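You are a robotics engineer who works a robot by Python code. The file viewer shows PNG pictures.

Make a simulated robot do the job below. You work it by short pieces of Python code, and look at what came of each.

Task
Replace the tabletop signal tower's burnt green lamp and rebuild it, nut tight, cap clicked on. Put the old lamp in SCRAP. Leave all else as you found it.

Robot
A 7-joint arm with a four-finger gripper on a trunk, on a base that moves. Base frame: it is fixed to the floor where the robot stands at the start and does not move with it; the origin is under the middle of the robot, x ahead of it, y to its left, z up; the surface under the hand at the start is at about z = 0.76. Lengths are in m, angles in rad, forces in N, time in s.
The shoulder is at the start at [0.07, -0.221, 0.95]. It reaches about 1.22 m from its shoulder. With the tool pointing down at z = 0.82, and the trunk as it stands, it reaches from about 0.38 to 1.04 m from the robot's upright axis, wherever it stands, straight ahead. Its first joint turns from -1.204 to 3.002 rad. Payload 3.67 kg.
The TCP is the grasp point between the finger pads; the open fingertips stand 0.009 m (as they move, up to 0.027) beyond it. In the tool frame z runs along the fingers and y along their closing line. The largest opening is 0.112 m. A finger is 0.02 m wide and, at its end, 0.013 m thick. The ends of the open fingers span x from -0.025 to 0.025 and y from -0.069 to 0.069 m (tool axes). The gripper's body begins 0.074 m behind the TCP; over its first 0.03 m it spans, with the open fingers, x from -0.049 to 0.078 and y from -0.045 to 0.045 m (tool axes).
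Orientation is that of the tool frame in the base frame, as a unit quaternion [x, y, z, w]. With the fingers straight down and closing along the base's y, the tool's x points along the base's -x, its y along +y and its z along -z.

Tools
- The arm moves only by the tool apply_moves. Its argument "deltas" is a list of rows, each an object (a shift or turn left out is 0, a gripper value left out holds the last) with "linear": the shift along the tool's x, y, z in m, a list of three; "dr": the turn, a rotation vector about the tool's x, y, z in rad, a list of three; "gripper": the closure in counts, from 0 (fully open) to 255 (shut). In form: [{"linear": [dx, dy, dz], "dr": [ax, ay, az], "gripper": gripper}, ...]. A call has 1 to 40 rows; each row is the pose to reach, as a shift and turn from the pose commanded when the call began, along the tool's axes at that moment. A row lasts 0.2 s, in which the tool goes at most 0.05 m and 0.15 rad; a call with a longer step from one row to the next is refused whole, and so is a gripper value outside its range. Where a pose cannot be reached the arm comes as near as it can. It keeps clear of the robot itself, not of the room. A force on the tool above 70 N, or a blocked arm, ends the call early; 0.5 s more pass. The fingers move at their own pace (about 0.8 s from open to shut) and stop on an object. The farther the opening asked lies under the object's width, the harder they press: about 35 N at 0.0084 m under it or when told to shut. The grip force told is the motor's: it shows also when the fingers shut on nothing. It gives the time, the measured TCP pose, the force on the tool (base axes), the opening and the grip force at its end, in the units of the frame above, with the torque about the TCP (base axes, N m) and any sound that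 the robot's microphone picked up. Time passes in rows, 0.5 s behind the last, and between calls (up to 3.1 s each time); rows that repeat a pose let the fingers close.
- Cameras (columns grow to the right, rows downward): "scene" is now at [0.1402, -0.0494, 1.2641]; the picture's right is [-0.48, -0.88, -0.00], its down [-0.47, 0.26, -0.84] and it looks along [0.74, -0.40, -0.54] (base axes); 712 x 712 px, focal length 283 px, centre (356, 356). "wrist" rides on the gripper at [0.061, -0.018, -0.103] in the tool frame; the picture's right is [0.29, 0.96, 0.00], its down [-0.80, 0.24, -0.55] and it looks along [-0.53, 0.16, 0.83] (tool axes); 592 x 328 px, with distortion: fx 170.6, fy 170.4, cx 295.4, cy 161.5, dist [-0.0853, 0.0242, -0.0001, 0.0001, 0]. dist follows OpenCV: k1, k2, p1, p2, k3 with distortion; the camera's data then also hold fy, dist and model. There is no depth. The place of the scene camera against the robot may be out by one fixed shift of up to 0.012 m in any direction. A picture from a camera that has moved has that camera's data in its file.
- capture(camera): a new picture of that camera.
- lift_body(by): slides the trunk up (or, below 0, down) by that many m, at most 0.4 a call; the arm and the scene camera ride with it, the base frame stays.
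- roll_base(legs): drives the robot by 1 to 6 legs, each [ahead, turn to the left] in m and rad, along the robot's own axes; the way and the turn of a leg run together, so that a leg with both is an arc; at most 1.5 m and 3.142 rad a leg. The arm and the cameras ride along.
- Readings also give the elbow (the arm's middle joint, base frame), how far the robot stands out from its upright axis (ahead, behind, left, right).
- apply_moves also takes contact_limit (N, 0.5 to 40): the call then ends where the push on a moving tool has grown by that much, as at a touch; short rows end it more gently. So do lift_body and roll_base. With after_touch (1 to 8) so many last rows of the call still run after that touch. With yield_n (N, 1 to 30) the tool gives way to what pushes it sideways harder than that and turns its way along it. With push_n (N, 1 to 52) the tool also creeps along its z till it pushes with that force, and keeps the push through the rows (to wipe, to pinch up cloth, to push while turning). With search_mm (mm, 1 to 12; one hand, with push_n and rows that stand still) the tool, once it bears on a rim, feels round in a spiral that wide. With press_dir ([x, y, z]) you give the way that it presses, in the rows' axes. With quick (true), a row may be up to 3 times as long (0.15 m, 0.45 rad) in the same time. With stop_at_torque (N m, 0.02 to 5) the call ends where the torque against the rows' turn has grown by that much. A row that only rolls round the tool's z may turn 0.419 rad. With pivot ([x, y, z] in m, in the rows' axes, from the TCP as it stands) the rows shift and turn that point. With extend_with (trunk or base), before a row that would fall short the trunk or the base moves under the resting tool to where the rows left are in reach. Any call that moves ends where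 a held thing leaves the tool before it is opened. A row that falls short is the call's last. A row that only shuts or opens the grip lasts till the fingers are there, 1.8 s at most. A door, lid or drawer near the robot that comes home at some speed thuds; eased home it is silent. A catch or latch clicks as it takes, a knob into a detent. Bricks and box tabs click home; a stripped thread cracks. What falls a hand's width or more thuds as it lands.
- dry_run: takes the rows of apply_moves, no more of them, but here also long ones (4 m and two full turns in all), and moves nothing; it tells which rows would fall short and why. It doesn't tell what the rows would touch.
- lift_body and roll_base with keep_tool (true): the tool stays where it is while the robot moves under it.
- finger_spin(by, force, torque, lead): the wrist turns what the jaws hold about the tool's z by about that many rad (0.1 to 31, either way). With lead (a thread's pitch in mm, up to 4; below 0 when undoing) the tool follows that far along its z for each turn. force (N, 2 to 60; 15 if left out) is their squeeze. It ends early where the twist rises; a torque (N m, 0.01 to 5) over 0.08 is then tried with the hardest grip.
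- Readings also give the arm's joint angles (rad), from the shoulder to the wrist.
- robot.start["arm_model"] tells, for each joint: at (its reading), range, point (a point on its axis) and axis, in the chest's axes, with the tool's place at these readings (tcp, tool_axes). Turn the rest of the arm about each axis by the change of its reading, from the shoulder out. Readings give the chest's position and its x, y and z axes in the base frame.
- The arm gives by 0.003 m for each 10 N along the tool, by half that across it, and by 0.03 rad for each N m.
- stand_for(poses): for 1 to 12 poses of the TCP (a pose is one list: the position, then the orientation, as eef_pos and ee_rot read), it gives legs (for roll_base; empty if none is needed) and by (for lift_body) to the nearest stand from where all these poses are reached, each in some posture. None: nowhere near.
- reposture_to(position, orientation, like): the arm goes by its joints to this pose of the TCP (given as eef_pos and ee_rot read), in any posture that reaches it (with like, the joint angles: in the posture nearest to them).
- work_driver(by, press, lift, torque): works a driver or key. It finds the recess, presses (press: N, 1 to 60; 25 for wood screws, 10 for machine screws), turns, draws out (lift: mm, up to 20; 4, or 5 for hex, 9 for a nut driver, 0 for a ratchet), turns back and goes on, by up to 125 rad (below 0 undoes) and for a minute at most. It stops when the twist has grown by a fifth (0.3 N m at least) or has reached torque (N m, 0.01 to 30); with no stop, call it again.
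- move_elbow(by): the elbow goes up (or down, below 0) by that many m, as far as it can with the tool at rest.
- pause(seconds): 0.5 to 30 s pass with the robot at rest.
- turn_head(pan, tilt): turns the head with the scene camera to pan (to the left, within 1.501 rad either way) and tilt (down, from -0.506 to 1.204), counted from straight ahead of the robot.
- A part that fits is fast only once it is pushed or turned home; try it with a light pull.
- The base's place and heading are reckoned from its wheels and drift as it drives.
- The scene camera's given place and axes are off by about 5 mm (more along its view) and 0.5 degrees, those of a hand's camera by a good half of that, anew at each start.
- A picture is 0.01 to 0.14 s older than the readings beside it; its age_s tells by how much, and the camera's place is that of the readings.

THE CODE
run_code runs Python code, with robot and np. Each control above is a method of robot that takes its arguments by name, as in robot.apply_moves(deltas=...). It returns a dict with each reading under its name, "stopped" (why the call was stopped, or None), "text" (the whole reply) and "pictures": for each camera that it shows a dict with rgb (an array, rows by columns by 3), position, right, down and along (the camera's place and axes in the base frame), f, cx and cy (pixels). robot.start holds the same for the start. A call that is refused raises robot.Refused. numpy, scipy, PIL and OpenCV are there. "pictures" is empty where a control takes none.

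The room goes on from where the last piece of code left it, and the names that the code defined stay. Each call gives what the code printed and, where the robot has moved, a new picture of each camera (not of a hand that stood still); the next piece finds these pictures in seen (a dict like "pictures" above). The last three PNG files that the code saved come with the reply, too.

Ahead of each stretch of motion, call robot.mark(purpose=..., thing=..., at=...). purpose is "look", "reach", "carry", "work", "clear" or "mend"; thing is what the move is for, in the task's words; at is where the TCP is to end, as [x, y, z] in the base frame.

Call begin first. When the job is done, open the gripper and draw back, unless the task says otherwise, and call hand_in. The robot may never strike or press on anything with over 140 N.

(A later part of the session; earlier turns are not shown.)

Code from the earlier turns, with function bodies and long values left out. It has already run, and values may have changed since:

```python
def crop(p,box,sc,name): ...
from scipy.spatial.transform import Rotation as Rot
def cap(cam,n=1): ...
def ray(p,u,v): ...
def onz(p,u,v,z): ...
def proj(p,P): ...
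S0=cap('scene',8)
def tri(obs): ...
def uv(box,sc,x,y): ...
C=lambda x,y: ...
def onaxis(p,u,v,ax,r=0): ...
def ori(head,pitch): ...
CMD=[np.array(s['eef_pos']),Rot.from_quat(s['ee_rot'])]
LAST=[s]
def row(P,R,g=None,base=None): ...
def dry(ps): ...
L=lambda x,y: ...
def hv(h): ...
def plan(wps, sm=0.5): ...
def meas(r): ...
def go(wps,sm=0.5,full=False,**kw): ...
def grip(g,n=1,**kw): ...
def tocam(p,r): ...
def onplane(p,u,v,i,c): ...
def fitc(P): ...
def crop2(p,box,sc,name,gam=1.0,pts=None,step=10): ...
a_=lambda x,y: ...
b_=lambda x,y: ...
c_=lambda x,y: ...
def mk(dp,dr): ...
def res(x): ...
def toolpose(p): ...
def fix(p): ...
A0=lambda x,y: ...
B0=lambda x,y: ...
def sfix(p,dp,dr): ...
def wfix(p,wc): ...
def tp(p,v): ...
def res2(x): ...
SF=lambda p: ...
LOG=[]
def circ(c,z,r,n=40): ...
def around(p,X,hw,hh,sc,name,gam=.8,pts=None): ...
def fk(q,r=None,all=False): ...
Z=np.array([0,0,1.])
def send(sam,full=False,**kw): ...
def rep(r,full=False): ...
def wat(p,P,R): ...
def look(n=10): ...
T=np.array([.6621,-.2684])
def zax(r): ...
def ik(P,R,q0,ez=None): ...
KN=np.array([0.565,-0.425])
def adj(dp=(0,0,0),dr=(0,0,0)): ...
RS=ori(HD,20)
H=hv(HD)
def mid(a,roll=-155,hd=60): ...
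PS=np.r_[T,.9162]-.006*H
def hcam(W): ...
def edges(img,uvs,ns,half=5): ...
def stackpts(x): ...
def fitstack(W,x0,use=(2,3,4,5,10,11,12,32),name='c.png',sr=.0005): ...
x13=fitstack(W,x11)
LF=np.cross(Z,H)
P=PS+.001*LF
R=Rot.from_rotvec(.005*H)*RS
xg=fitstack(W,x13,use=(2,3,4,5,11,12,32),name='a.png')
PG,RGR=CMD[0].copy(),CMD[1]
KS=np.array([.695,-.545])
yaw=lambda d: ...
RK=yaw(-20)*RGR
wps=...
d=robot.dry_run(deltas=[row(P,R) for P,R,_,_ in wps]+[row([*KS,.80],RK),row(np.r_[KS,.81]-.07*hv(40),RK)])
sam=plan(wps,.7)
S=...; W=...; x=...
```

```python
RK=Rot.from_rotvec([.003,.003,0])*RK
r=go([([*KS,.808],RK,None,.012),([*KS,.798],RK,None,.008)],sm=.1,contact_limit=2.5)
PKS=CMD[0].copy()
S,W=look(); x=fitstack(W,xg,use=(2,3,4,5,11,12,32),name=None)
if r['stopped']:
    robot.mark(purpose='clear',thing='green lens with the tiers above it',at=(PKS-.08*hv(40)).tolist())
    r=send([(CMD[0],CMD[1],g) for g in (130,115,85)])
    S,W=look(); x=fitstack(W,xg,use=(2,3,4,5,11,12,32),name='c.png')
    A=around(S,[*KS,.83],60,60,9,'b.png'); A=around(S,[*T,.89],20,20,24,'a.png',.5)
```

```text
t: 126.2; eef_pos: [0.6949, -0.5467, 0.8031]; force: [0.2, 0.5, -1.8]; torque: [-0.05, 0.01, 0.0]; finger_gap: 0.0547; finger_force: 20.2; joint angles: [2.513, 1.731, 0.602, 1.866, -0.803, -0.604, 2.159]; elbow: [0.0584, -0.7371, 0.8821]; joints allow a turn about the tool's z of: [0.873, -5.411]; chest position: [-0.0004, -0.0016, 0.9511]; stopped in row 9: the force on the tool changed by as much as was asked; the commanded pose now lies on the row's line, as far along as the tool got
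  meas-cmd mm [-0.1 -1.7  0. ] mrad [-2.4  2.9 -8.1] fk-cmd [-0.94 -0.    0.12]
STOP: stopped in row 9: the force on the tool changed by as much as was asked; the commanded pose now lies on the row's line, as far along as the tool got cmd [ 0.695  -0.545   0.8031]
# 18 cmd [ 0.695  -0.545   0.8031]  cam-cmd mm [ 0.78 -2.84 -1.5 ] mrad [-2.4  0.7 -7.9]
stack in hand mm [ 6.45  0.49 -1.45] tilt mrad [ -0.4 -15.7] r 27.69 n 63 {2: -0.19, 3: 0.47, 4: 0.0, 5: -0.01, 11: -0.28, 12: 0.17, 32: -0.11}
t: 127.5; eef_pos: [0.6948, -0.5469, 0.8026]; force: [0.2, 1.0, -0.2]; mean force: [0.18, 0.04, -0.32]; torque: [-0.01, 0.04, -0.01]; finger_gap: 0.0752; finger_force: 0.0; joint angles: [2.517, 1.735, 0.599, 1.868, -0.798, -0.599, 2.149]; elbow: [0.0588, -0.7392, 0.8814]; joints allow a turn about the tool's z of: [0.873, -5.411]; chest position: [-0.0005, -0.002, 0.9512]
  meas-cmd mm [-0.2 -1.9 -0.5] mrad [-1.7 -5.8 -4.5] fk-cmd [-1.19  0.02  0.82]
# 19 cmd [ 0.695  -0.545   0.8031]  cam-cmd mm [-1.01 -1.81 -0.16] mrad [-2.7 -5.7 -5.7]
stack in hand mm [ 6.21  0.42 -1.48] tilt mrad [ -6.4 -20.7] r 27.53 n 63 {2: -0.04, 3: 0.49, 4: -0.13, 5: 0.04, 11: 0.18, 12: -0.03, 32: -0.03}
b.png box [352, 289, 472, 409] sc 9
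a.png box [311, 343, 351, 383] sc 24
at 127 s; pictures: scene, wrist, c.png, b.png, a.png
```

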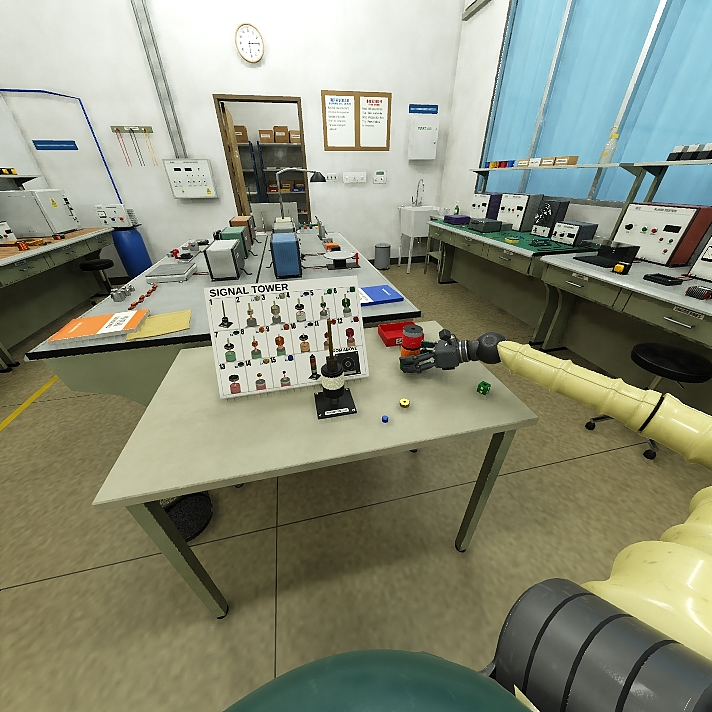

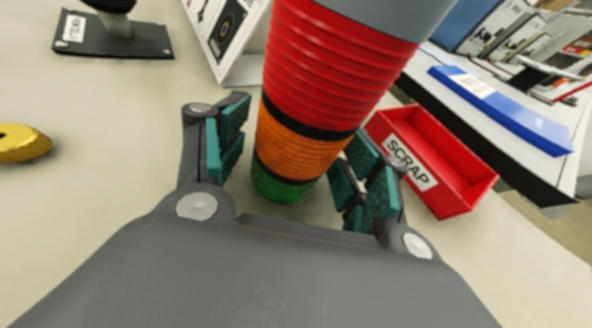

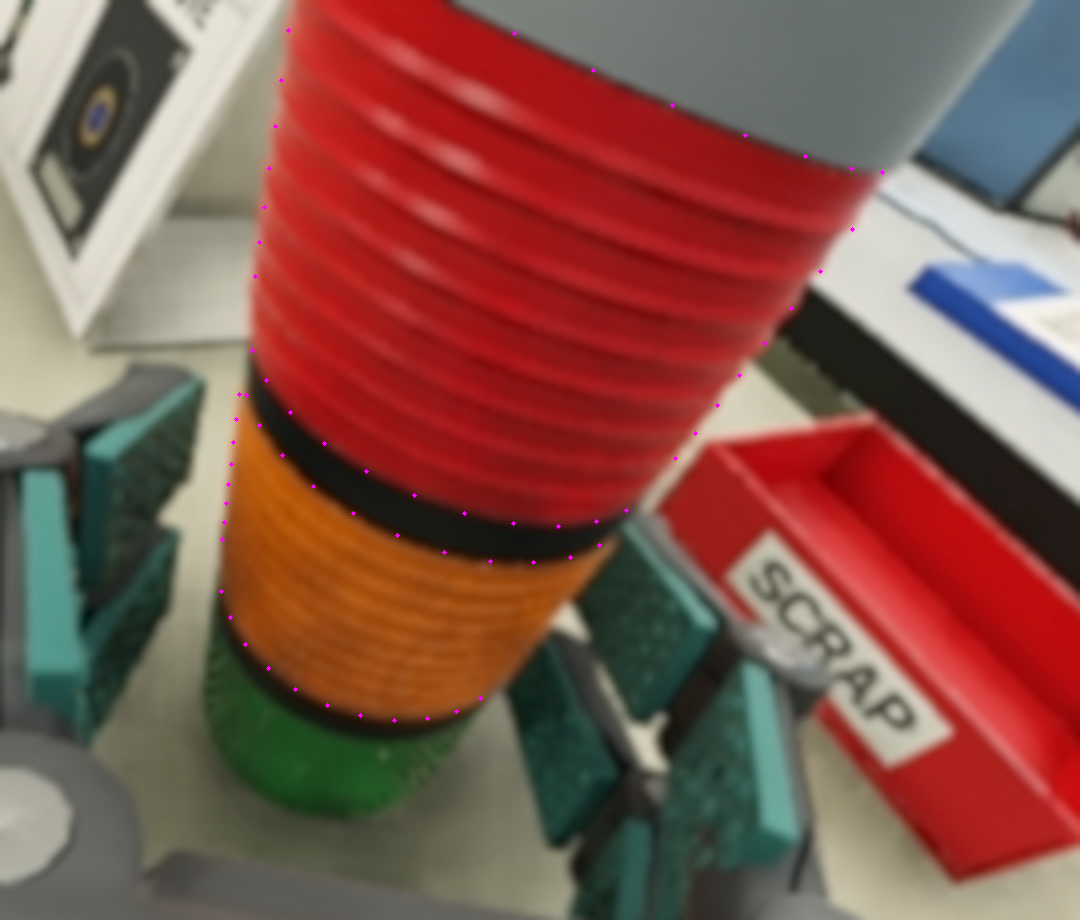

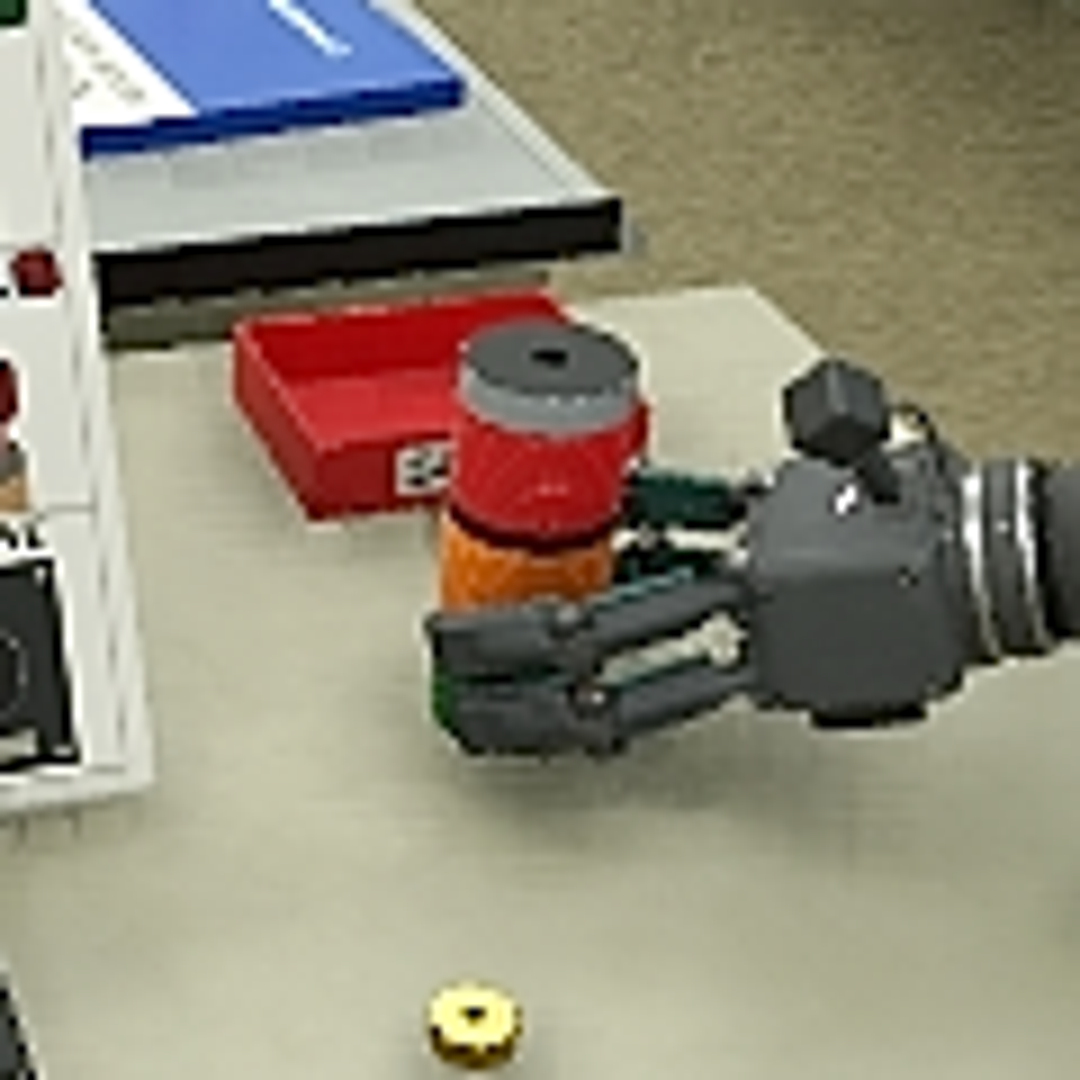

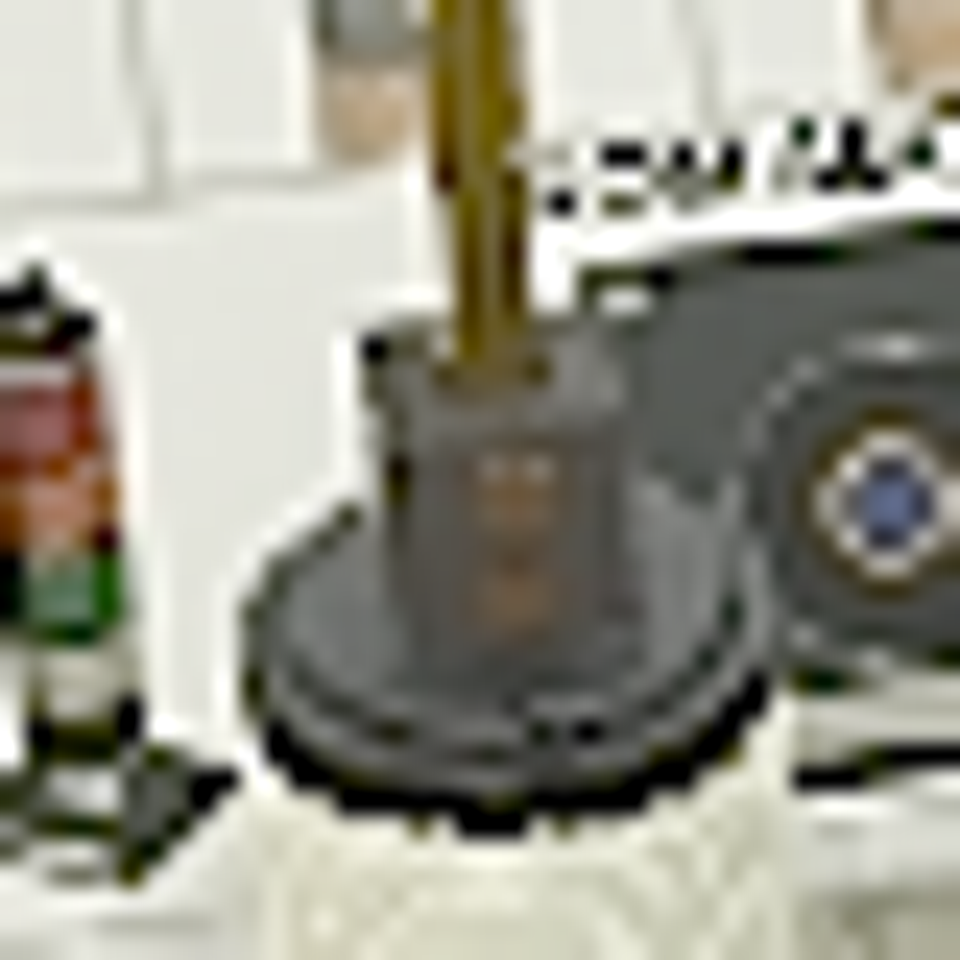

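```python
def handpts(g):
    gap=max(.005,.1119-.00044*g); pts=[]
    for x in(-.025,0,.025):
        for z in(.027,0,-.027):
            for sg in(-1,1):
                pts+=[[x,sg*gap/2,z],[x,sg*(gap/2+(.013 if z>-.01 else .022)),z]]
    for x in(-.049,0,.04):
        for y in(-.045,0,.045):
            for z in(-.074,-.1,-.13): pts.append([x,y,z])
    for z in np.arange(-.15,-.28,-.02):
        for a in np.arange(0,6.28,.5): pts.append([.05*np.cos(a),.05*np.sin(a),z])
    pts+=[[.08,-.02,-.095],[.1,-.025,-.125],[.08,-.045,-.11],[.08,0,-.11]]
    return np.array(pts)
def clear(sam,cyl):
    out={}
    for n,(c,rad,zt) in cyl.items():
        m=[]
        for P,R,g in sam:
            Q=P+R.apply(handpts(g)); dr=np.linalg.norm(Q[:,:2]-c,axis=1)-rad; dz=Q[:,2]-zt
            m.append(np.where((dr>0)&(dz>0),np.hypot(dr,dz),np.maximum(dr,dz)).min())
        out[n]=(np.array(m)*1000).round().astype(int); print(n,out[n])
    return out
CS=KS+.006*hv(40)[:2]
CY=dict(stack=(CS,.028,.897),tower=(T,.028,.876),rod=(T,.005,1.035),lamp=(np.array([.5054,-.6484]),.017,.787),nut=(KN,.014,.773))
HL=74.3; RL=ori(HL,20); PL=np.r_[T,.913]-.003*hv(HL)
wps=[(PKS-.05*hv(40)+.003*Z,RK,85,.07),(PKS-.09*hv(40)+.03*Z,RK,85,.12),([.565,-.53,.905],ori(47,20),150,.18),([.615,-.40,.92],ori(66,20),155,.18),(PL-.055*hv(HL),RL,155,.12)]
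sam=plan(wps); c=clear(sam,CY)
d=robot.dry_run(deltas=[row(P,R) for P,R,_,_ in wps]+[row(PL,RL),row(PL+.18*Z,RL)]); print(d['text'])
```

```text
stack [ 9  9  9 11 18 29 34 33 34 46 58 67 65 64 60 56 54 57 59]
tower [192 197 204 213 224 236 240 234 222 209 189 160 132 103  78  58  37  24
  19]
rod [215 220 227 236 247 259 263 257 244 229 207 176 143 112  86  64  43  31
  28]
lamp [ 39  36  33  25  23  26  38  53  72  92 111 127 143 156 167 175 182 186
 188]
nut [104 106 109 111 112 116 116 110 106 107 106 106 110 117 125 123 121 121
 121]
every row is in reach
at 127 s; pictures: scene, wrist
```

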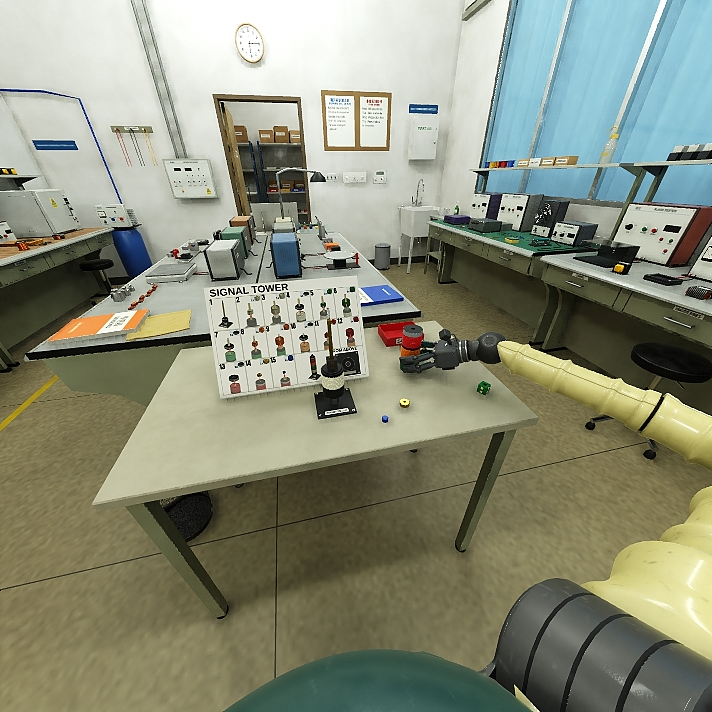

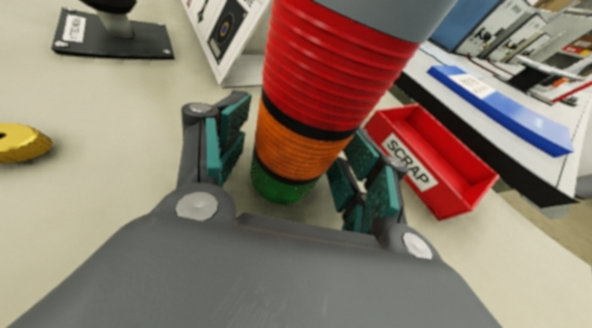

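```python
wps[0]=(PKS-.05*hv(40)+.015*Z,RK,85,.07); wps[1]=(PKS-.09*hv(40)+.04*Z,RK,85,.12)
robot.mark(purpose='reach',thing='burnt green lamp',at=PL.tolist())
r=go(wps)
S,W=look(20)
def sq(c,z,h,yawd,n=6):
    t=np.linspace(-h,h,n); pts=np.r_[np.c_[t,0*t+h],np.c_[t,0*t-h],np.c_[0*t+h,t],np.c_[0*t-h,t]]
    return np.r_[c[:2],z]+yaw(yawd).apply(np.c_[pts,0*pts[:,0]])
def avgpose():
    Pm,Rm=meas(LAST[0]); Pc,Rc=toolpose(LOG[-1][1]); return (Pm+Pc)/2,Rot.concatenate([Rm,Rc]).mean()
W=wat(W,*avgpose())
B=around(W,[*T,.895],40,40,13,'b.png',.5,pts=[circ(T,.873,.0274),sq(T,.903,.0115,HL)]); crop2(W,(260,0,380,110),9,'a.png')
```

```text
t: 131.7; eef_pos: [0.6476, -0.3247, 0.9117]; force: [0.0, -0.3, 0.2]; torque: [0.01, 0.03, -0.01]; finger_gap: 0.046; finger_force: 0.0; joint angles: [2.417, 1.422, 0.728, 1.998, -0.344, -0.812, 1.854]; elbow: [0.1583, -0.7353, 1.0073]; joints allow a turn about the tool's z of: [2.443, -4.887]; chest position: [0.0001, -0.0007, 0.9517]
  meas-cmd mm [ 1.19 -0.46 -1.3 ] mrad [-2.7  1.9 -0.2] fk-cmd [1.21 0.31 0.51]
# 20 cmd [ 0.6464 -0.3242  0.913 ]  cam-cmd mm [ 1.    0.34 -0.41] mrad [-0.2  0.7 -0.8]
b.png box [254, 78, 334, 158] sc 13
at 132 s; pictures: scene, wrist, b.png, a.png
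```

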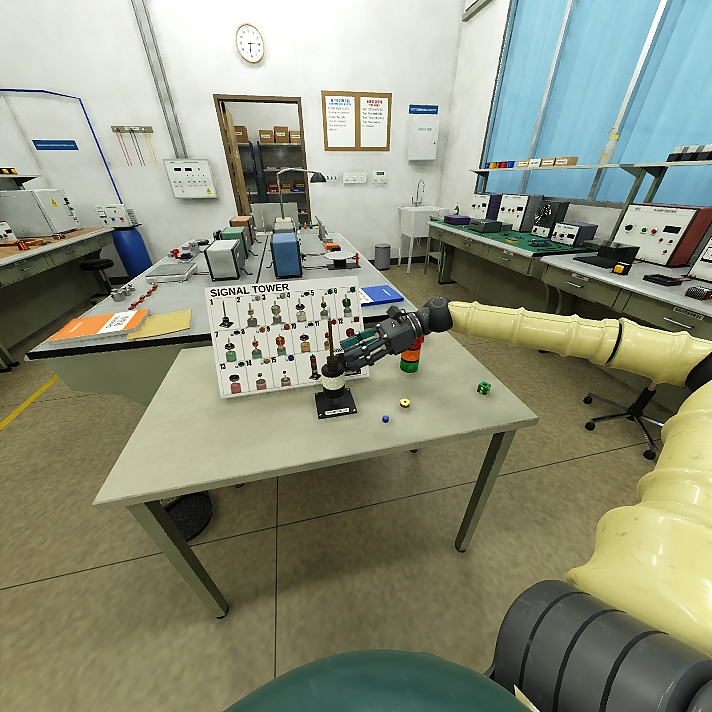

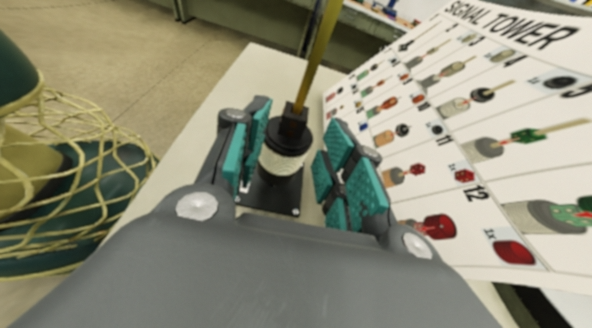

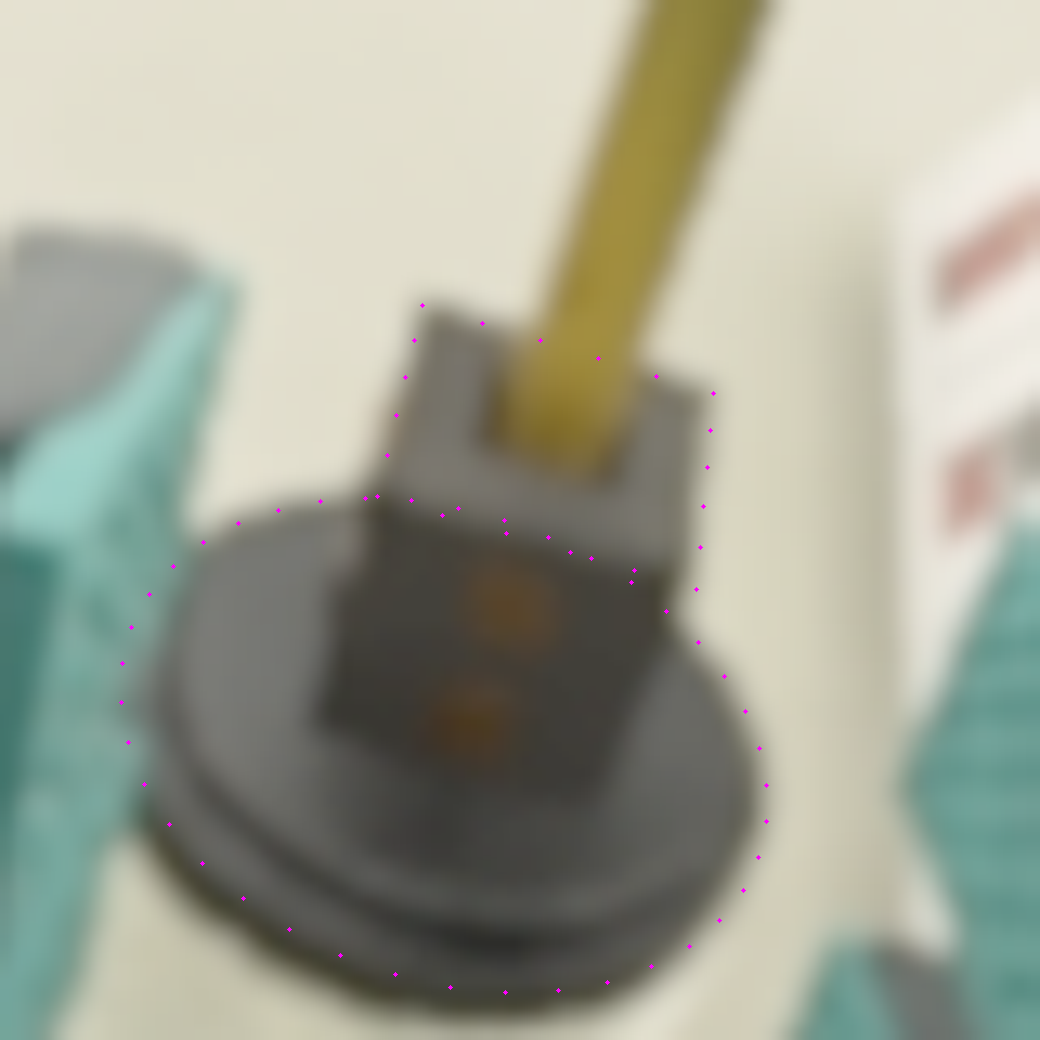

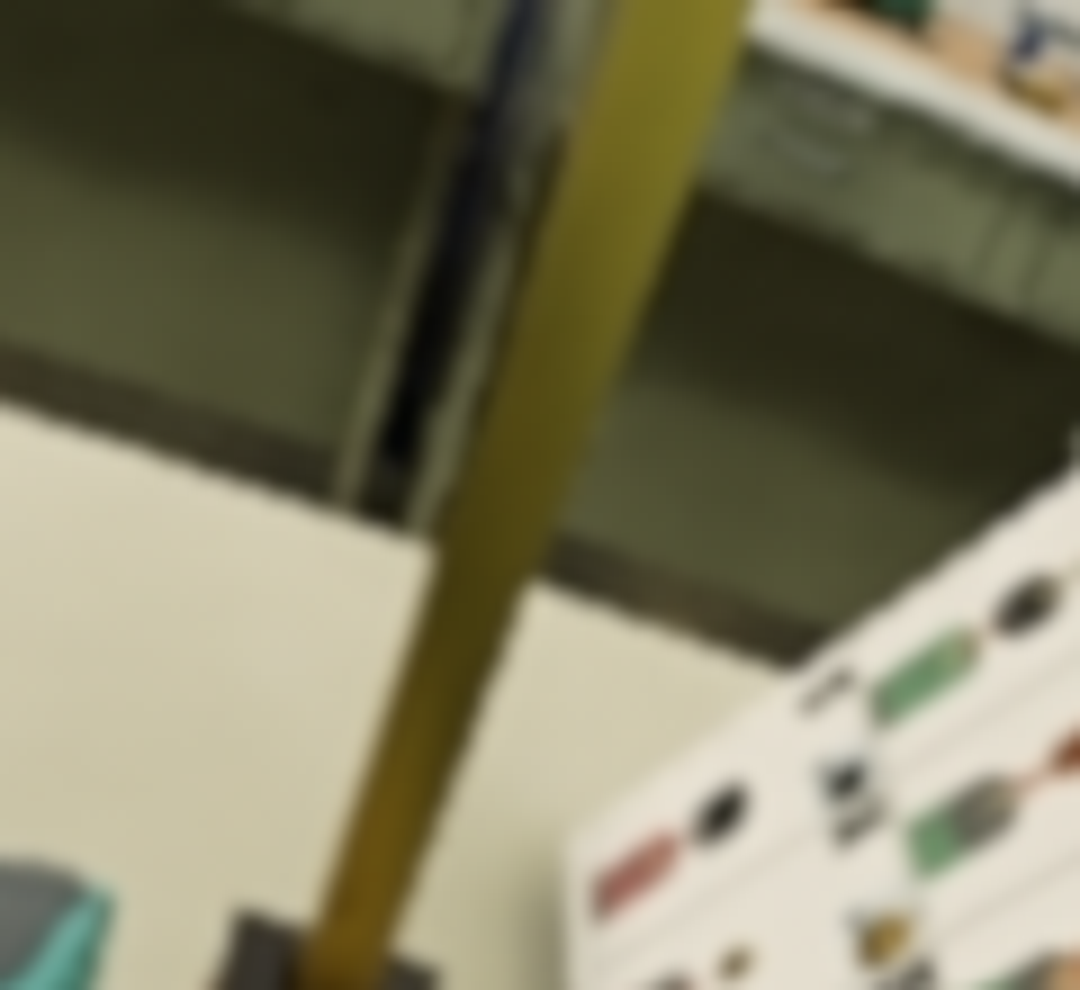

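```python
adj((.6,0,-.5))
r=go([(PL-.015*hv(HL),RL,160,.1),(PL,RL,175,.04)],sm=.4)
r=send([(PL,RL,g) for g in (190,205,216,216,216)])
S,W=look(20); Wa=wat(W,*avgpose())
B=around(Wa,[*T,.895],50,50,10,'b.png',.5,pts=[sq(T,.903,.011,HL)]); A=around(S,[*T,.91],40,40,12,'a.png')
```

```text
t: 133.2; eef_pos: [0.6612, -0.2698, 0.9132]; force: [-0.1, 0.2, -0.9]; torque: [0.0, 0.03, -0.02]; finger_gap: 0.0357; finger_force: 0.1; joint angles: [2.372, 1.321, 0.74, 2.03, -0.269, -0.693, 1.813]; elbow: [0.1938, -0.72, 1.0413]; joints allow a turn about the tool's z of: [2.443, -5.061]; chest position: [0.0002, -0.0004, 0.9517]
  meas-cmd mm [-0.09  1.49  0.2 ] mrad [-3.2 -2.   0.5] fk-cmd [-0.32  1.04  1.17]
t: 135.0; eef_pos: [0.6608, -0.2724, 0.9136]; force: [0.5, -0.2, 1.7]; mean force: [0.26, -0.05, 0.95]; torque: [-0.02, 0.04, -0.01]; finger_gap: 0.024; finger_force: 20.5; joint angles: [2.37, 1.321, 0.742, 2.028, -0.265, -0.695, 1.812]; elbow: [0.1938, -0.72, 1.0413]; joints allow a turn about the tool's z of: [2.443, -5.061]; chest position: [0.0001, -0.0004, 0.9517]
  meas-cmd mm [-0.49 -1.11  0.6 ] mrad [ 0.9 -0.9 -1.9] fk-cmd [0.02 0.64 1.75]
# 21 cmd [ 0.6613 -0.2713  0.913 ]  cam-cmd mm [-0.29 -0.24  1.15] mrad [ 1.3 -0.9 -0.1]
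b.png box [238, 113, 338, 213] sc 10
a.png box [291, 316, 371, 396] sc 12
at 135 s; pictures: scene, wrist, b.png, a.png
```

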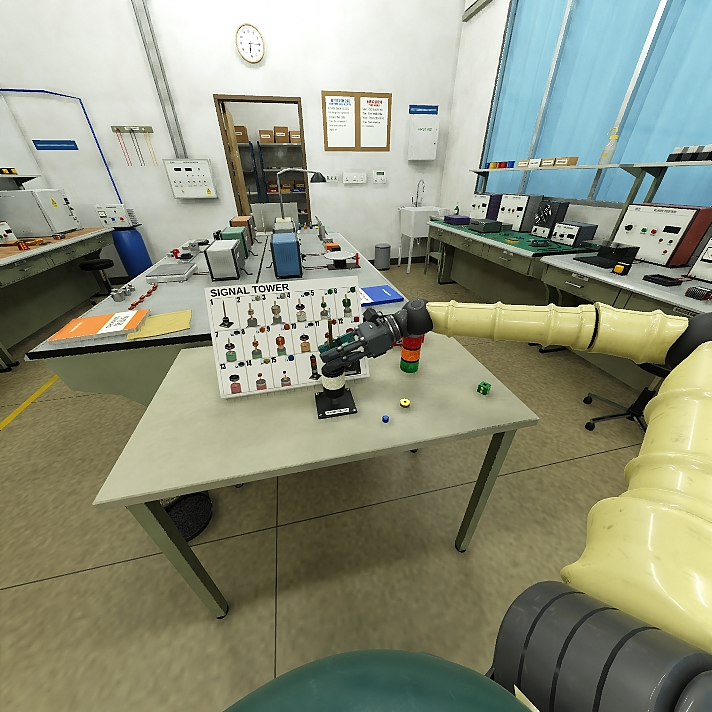

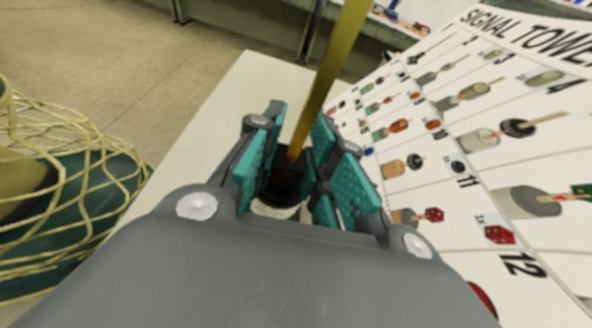

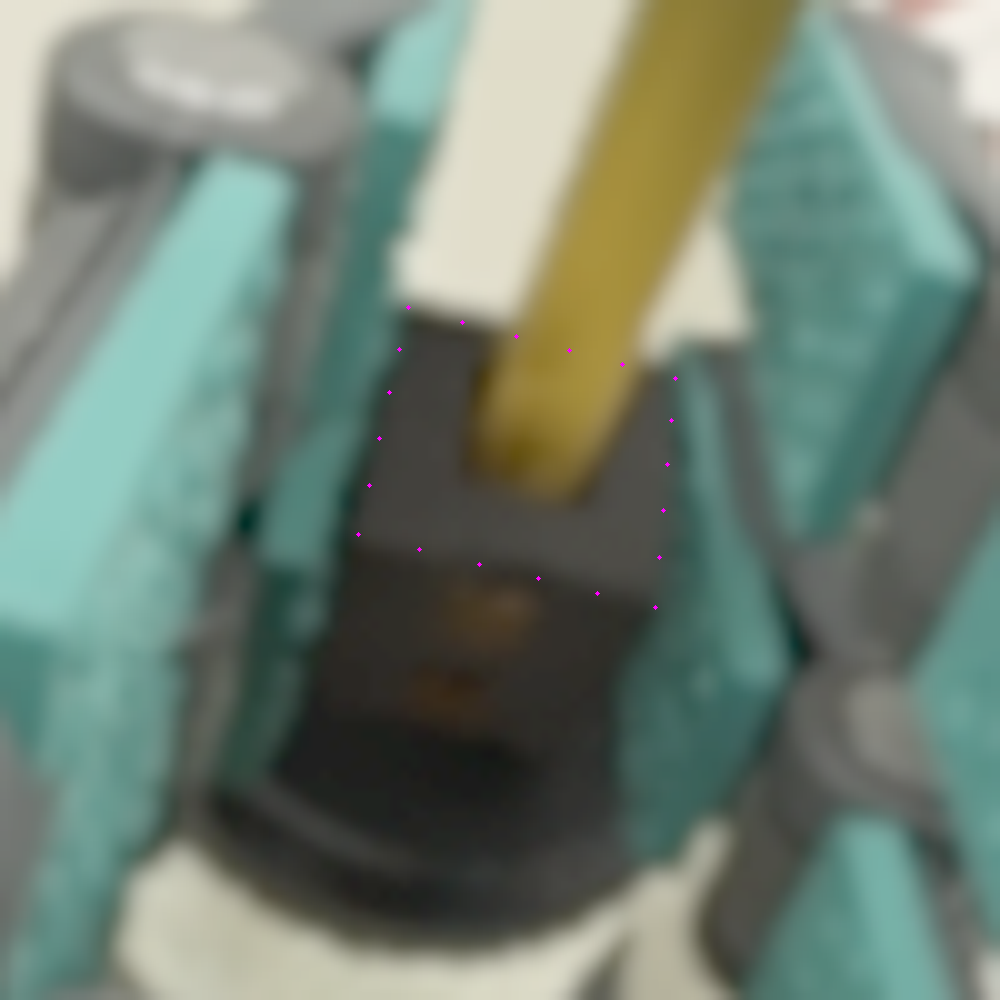

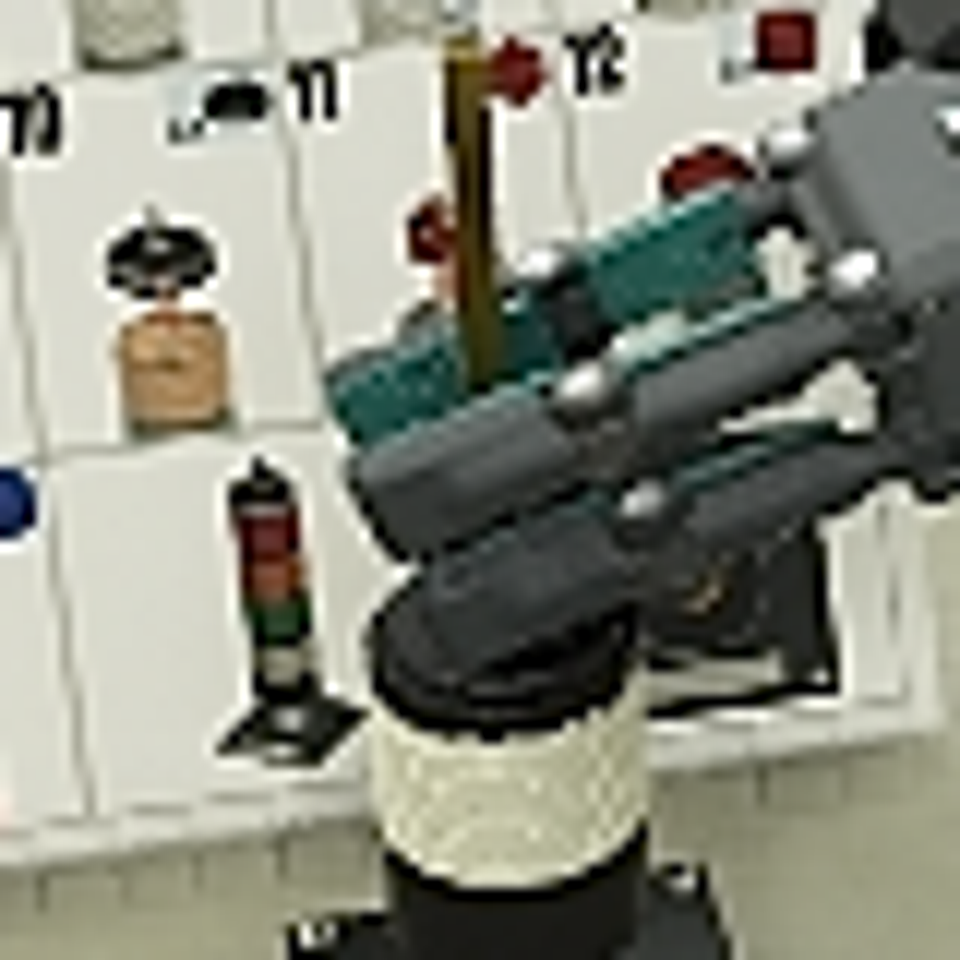

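```python
REF21=LOG[21]
Cb=lambda x,y: uv((360,300),6,x,y); S0f=SF(S0)
b1,b2=onz(S0f,*Cb(165,280),.76),onz(S0f,*Cb(385,252),.76); print(b1,b2, onaxis(S0f,*Cb(160,238),b1),onaxis(S0f,*Cb(388,207),b2))
rim=np.array([onz(S0f,*Cb(*q),.79) for q in [(110,152),(318,130),(388,207),(160,238)]]); print(rim,rim.mean(0)); BIN=rim.mean(0)[:2]
robot.mark(purpose='carry',thing='burnt green lamp',at=[*BIN,.805])
r=go([(PL+.118*Z,RL,None,.025)],sm=.2,contact_limit=8)
S,W=look(20); Wa=wat(W,*avgpose())
B=around(Wa,[*T,1.015],50,50,10,'b.png',.5,pts=[sq(T,.903+.118,.011,HL),circ(T,1.034,.002,8)]); A=around(S,[*T,1.0],40,40,12,'a.png')
```

```text
[ 0.8403 -0.5558  0.76  ] [ 0.8034 -0.6901  0.76  ] [ 0.8429 -0.5522  0.788 ] [ 0.8047 -0.6887  0.7905]
[[ 0.948  -0.5844  0.79  ]
 [ 0.9093 -0.7188  0.79  ]
 [ 0.8053 -0.6893  0.79  ]
 [ 0.8399 -0.5501  0.79  ]] [ 0.8757 -0.6357  0.79  ]
t: 140.4; eef_pos: [0.6615, -0.2719, 1.0296]; force: [0.3, -0.4, -0.3]; torque: [-0.01, 0.0, -0.01]; finger_gap: 0.024; finger_force: 21.0; joint angles: [2.539, 1.281, 0.77, 1.981, -0.272, -0.785, 2.002]; elbow: [0.1883, -0.7113, 1.0796]; joints allow a turn about the tool's z of: [2.269, -5.236]; chest position: [0.0002, -0.0004, 0.9519]
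  meas-cmd mm [ 0.21 -0.61 -1.4 ] mrad [-0.  -1.6 -0.6] fk-cmd [0.27 0.9  0.37]
# 22 cmd [ 0.6613 -0.2713  1.031 ]  cam-cmd mm [ 1.09 -0.23 -0.16] mrad [-0.4 -1.2 -0.9]
b.png box [237, 111, 337, 211] sc 10
a.png box [289, 281, 369, 361] sc 12
at 140 s; pictures: scene, wrist, b.png, a.png
```

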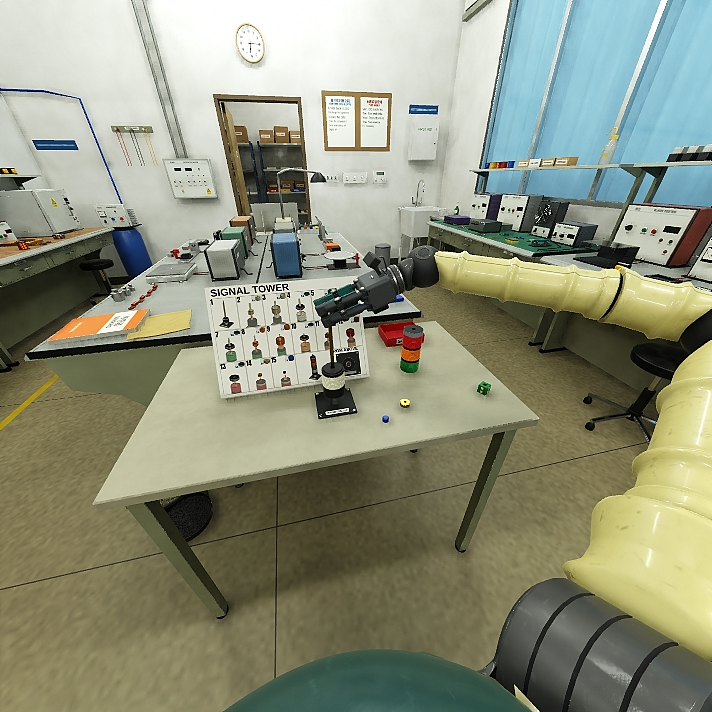

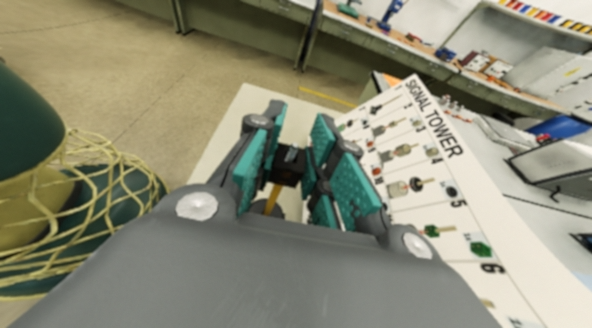

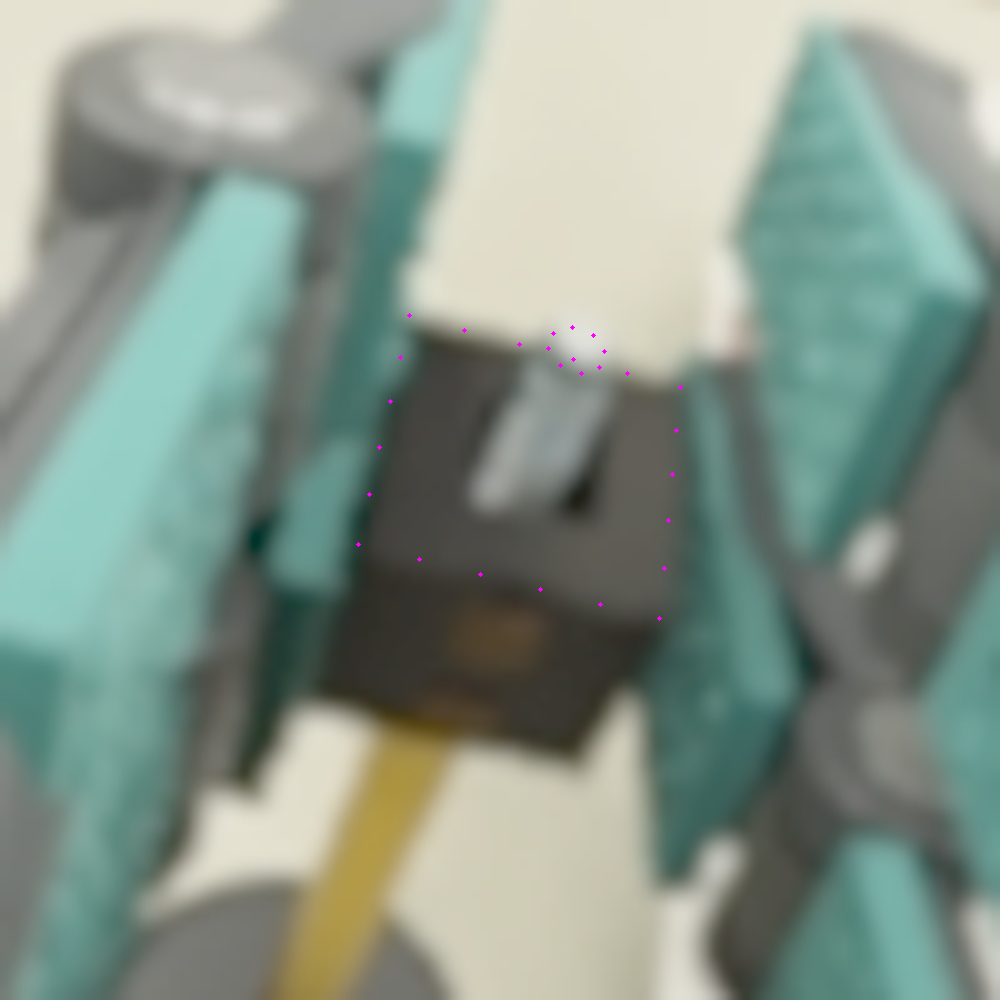

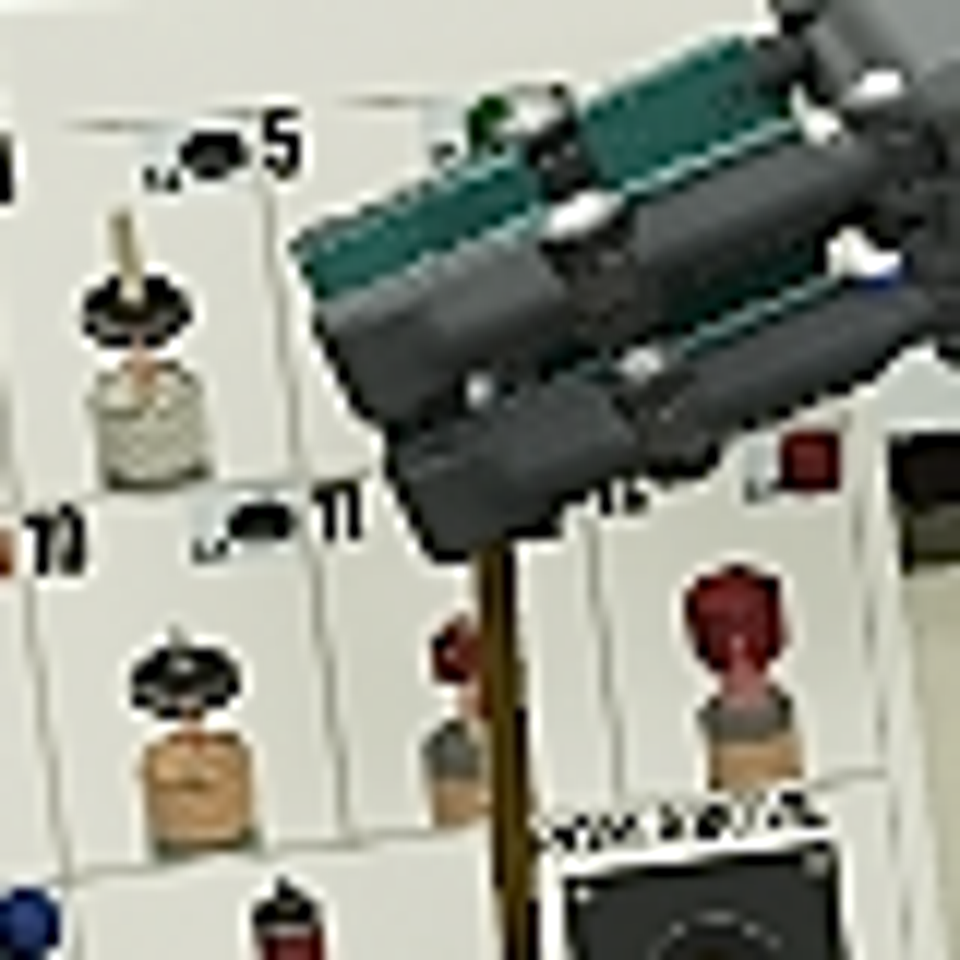

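```python
REF22=LOG[22]
RB=ori(25,40); PB=np.r_[BIN,.805]+.008*hv(25)
CY['board']=(np.array([.865,-.448]),.01,1.02)
wps=[(PL+.14*Z,RL,None,.04),(PL+.19*Z,RL,None,.08),([.68,-.45,1.09],ori(55,22),None,.2),([.80,-.62,1.0],ori(35,32),None,.22),(PB+.07*Z,RB,None,.2),(PB+.012*Z,RB,None,.1)]
sam=plan(wps); c=clear(sam,{k:CY[k] for k in('stack','board')}); print([(round(float(P[2]-PL[2]),3),round(float(np.linalg.norm(P[:2]-PL[:2])),3)) for P,_,_ in sam[:10]])
d=robot.dry_run(deltas=[row(P,R) for P,R,_,_ in wps]); print(d['text'])
if 'every row' in d['text'] and min(v.min() for v in c.values())>30:
    r=send(sam)
    S,W=look(); A=around(S,PB,50,50,10,'a.png')
```

```text
stack [167 171 178 186 197 211 218 214 198 184 177 165 143 123 106  98 100  98
  84  83  86  87  87  84  84]
board [189 189 189 190 192 196 196 192 189 177 159 144 127 112 111 114 123 129
 131 137 143 145 145 145 145]
[(0.12, 0.0), (0.125, 0.0), (0.132, 0.0), (0.142, 0.0), (0.155, 0.0), (0.171, 0.0), (0.183, 0.008), (0.187, 0.032), (0.185, 0.069), (0.182, 0.108)]
every row is in reach
t: 145.9; eef_pos: [0.8834, -0.6349, 0.8194]; force: [-0.7, 0.0, -0.3]; torque: [-0.01, -0.01, -0.01]; finger_gap: 0.024; finger_force: 21.1; joint angles: [2.265, 1.175, 0.621, 1.396, -0.731, -0.565, 2.426]; elbow: [0.2592, -0.695, 1.0682]; joints allow a turn about the tool's z of: [1.745, -5.585]; chest position: [0.0014, -0.0061, 0.951]
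  meas-cmd mm [ 0.5  -2.62  2.4 ] mrad [-0.1  1.2 -2.4] fk-cmd [ 1.08 -1.24  3.04]
# 23 cmd [ 0.8829 -0.6323  0.817 ]  cam-cmd mm [ 0.38 -2.11  2.7 ] mrad [-2.1 -0.6 -2.7]
a.png box [348, 275, 448, 375] sc 10
at 146 s; pictures: scene, wrist, a.png
```

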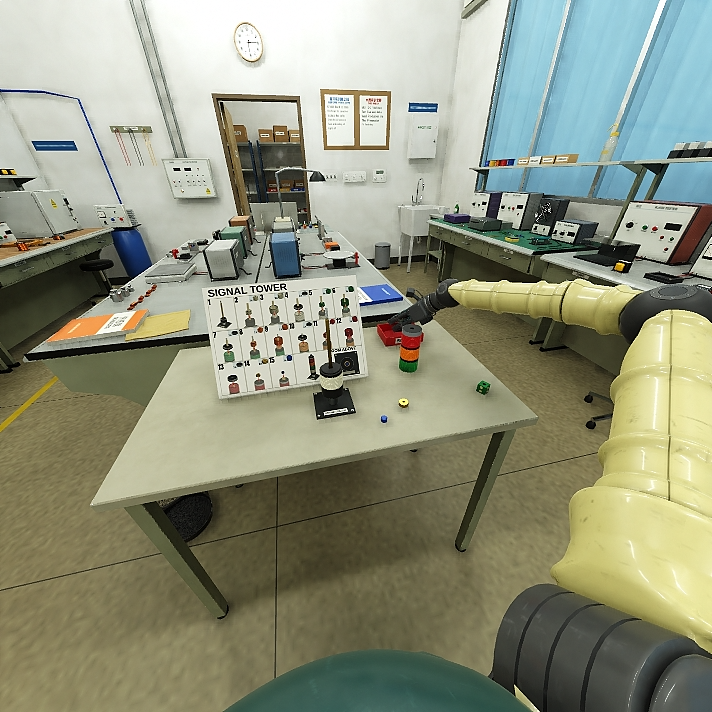

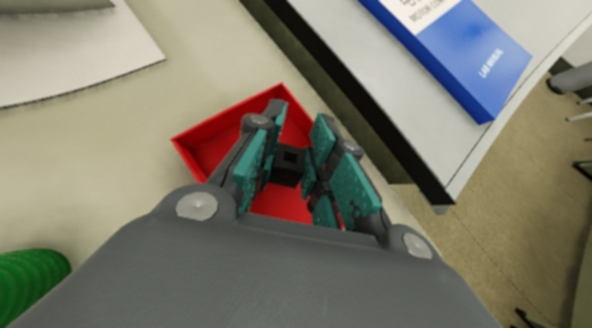

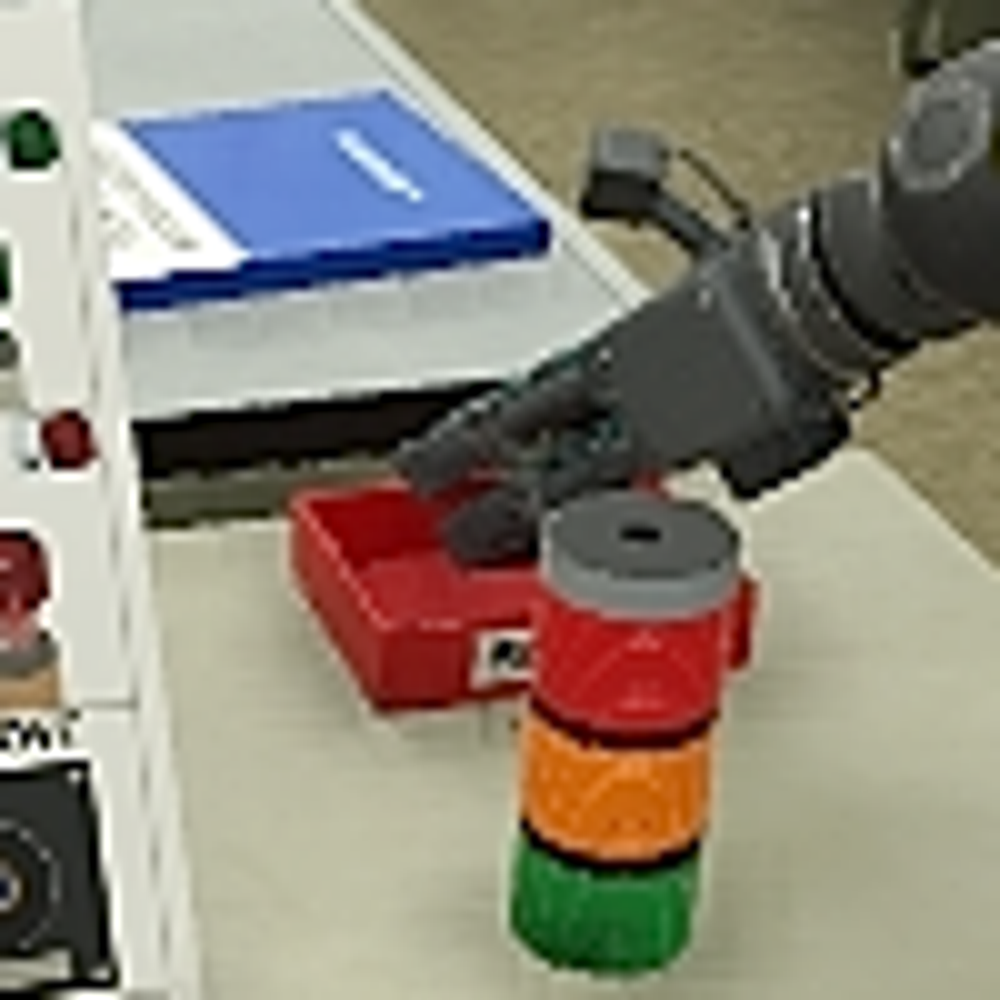

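```python
r=go([(PB-.006*Z,RB,None,.015)],sm=.1,contact_limit=2.5)
robot.mark(purpose='clear',thing='burnt green lamp',at=(PB+.08*Z).tolist())
r=grip(150)
NL=np.array([.5054,-.6484]); RNL=ori(13,20); PN=np.r_[NL,.7975]-.003*hv(13)
wps=[(CMD[0]+.035*Z-.005*hv(25),RB,150,.1),(PB+.09*Z-.06*hv(25),RB,150,.2),([.56,-.66,.89],ori(15,24),150,.24),(PN-.025*hv(13)+.06*Z,RNL,150,.18),(PN-.025*hv(13)+.04*Z,RNL,150,.08)]
sam=plan(wps); c=clear(sam,{k:CY[k] for k in('stack','lamp')})
d=robot.dry_run(deltas=[row(P,R) for P,R,_,_ in wps]+[row(PN,RNL)]); print(d['text'])
if 'every row' in d['text'] and c['stack'].min()>25:
    robot.mark(purpose='reach',thing='new green lamp',at=PN.tolist())
    r=send(sam)
    S,W=look(20); Wa=wat(W,*avgpose())
    A=around(S,PB,40,40,12,'a.png'); B=around(Wa,[*NL,.78],35,35,14,'b.png',pts=[sq(NL,.7865,.011,13)])
```

```text
t: 148.0; eef_pos: [0.8822, -0.6337, 0.8016]; force: [1.1, 1.7, 2.3]; torque: [0.05, 0.0, -0.03]; finger_gap: 0.024; finger_force: 20.9; joint angles: [2.225, 1.182, 0.634, 1.388, -0.7, -0.548, 2.386]; elbow: [0.2616, -0.6925, 1.0566]; joints allow a turn about the tool's z of: [1.745, -5.585]; chest position: [0.0007, -0.0007, 0.9499]; stopped in row 7: the force on the tool changed by as much as was asked; the commanded pose now lies on the row's line, as far along as the tool got
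  meas-cmd mm [-0.7  -1.42 -0.  ] mrad [-0.1  1.2 -2.4] fk-cmd [-0.31 -0.81  0.54]
STOP: stopped in row 7: the force on the tool changed by as much as was asked; the commanded pose now lies on the row's line, as far along as the tool got cmd [ 0.8829 -0.6323  0.8016]
t: 148.7; eef_pos: [0.8829, -0.6335, 0.8005]; force: [-0.5, 0.3, -0.4]; mean force: [0.01, 0.39, 1.06]; torque: [0.01, -0.01, -0.02]; finger_gap: 0.0463; finger_force: 0.1; joint angles: [2.224, 1.18, 0.634, 1.388, -0.7, -0.546, 2.386]; elbow: [0.2616, -0.6925, 1.0566]; joints allow a turn about the tool's z of: [1.745, -5.585]; chest position: [0.0002, -0.0018, 0.9501]
  meas-cmd mm [-0.   -1.22 -1.1 ] mrad [ 0.2 -0.5 -2.6] fk-cmd [-0.14 -1.06  0.05]
stack [ 83  84  87  87  84  70  57  46  50  76 108 139 164 178 181 181]
lamp [217 224 232 231 219 195 161 128 102  93  79  58  43  31  23  20]
every row is in reach
t: 152.4; eef_pos: [0.4776, -0.6524, 0.8372]; force: [0.3, -0.1, 1.0]; torque: [0.01, -0.01, 0.01]; finger_gap: 0.0463; finger_force: 0.2; joint angles: [2.482, 2.361, 1.148, 2.201, -1.538, -0.979, 2.782]; elbow: [-0.1302, -0.6112, 0.6651]; joints allow a turn about the tool's z of: [0.175, -5.76]; chest position: [-0.0001, -0.0004, 0.9493]
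  meas-cmd mm [-0.52  2.3  -0.3 ] mrad [-0.9  1.5 -2.2] fk-cmd [-1.62  2.29 -0.33]
# 24 cmd [ 0.4781 -0.6547  0.8375]  cam-cmd mm [-0.76  2.   -0.36] mrad [-1.   1.1 -3.6]
a.png box [358, 285, 438, 365] sc 12
b.png box [249, 130, 319, 200] sc 14
at 152 s; pictures: scene, wrist, a.png, b.png
```

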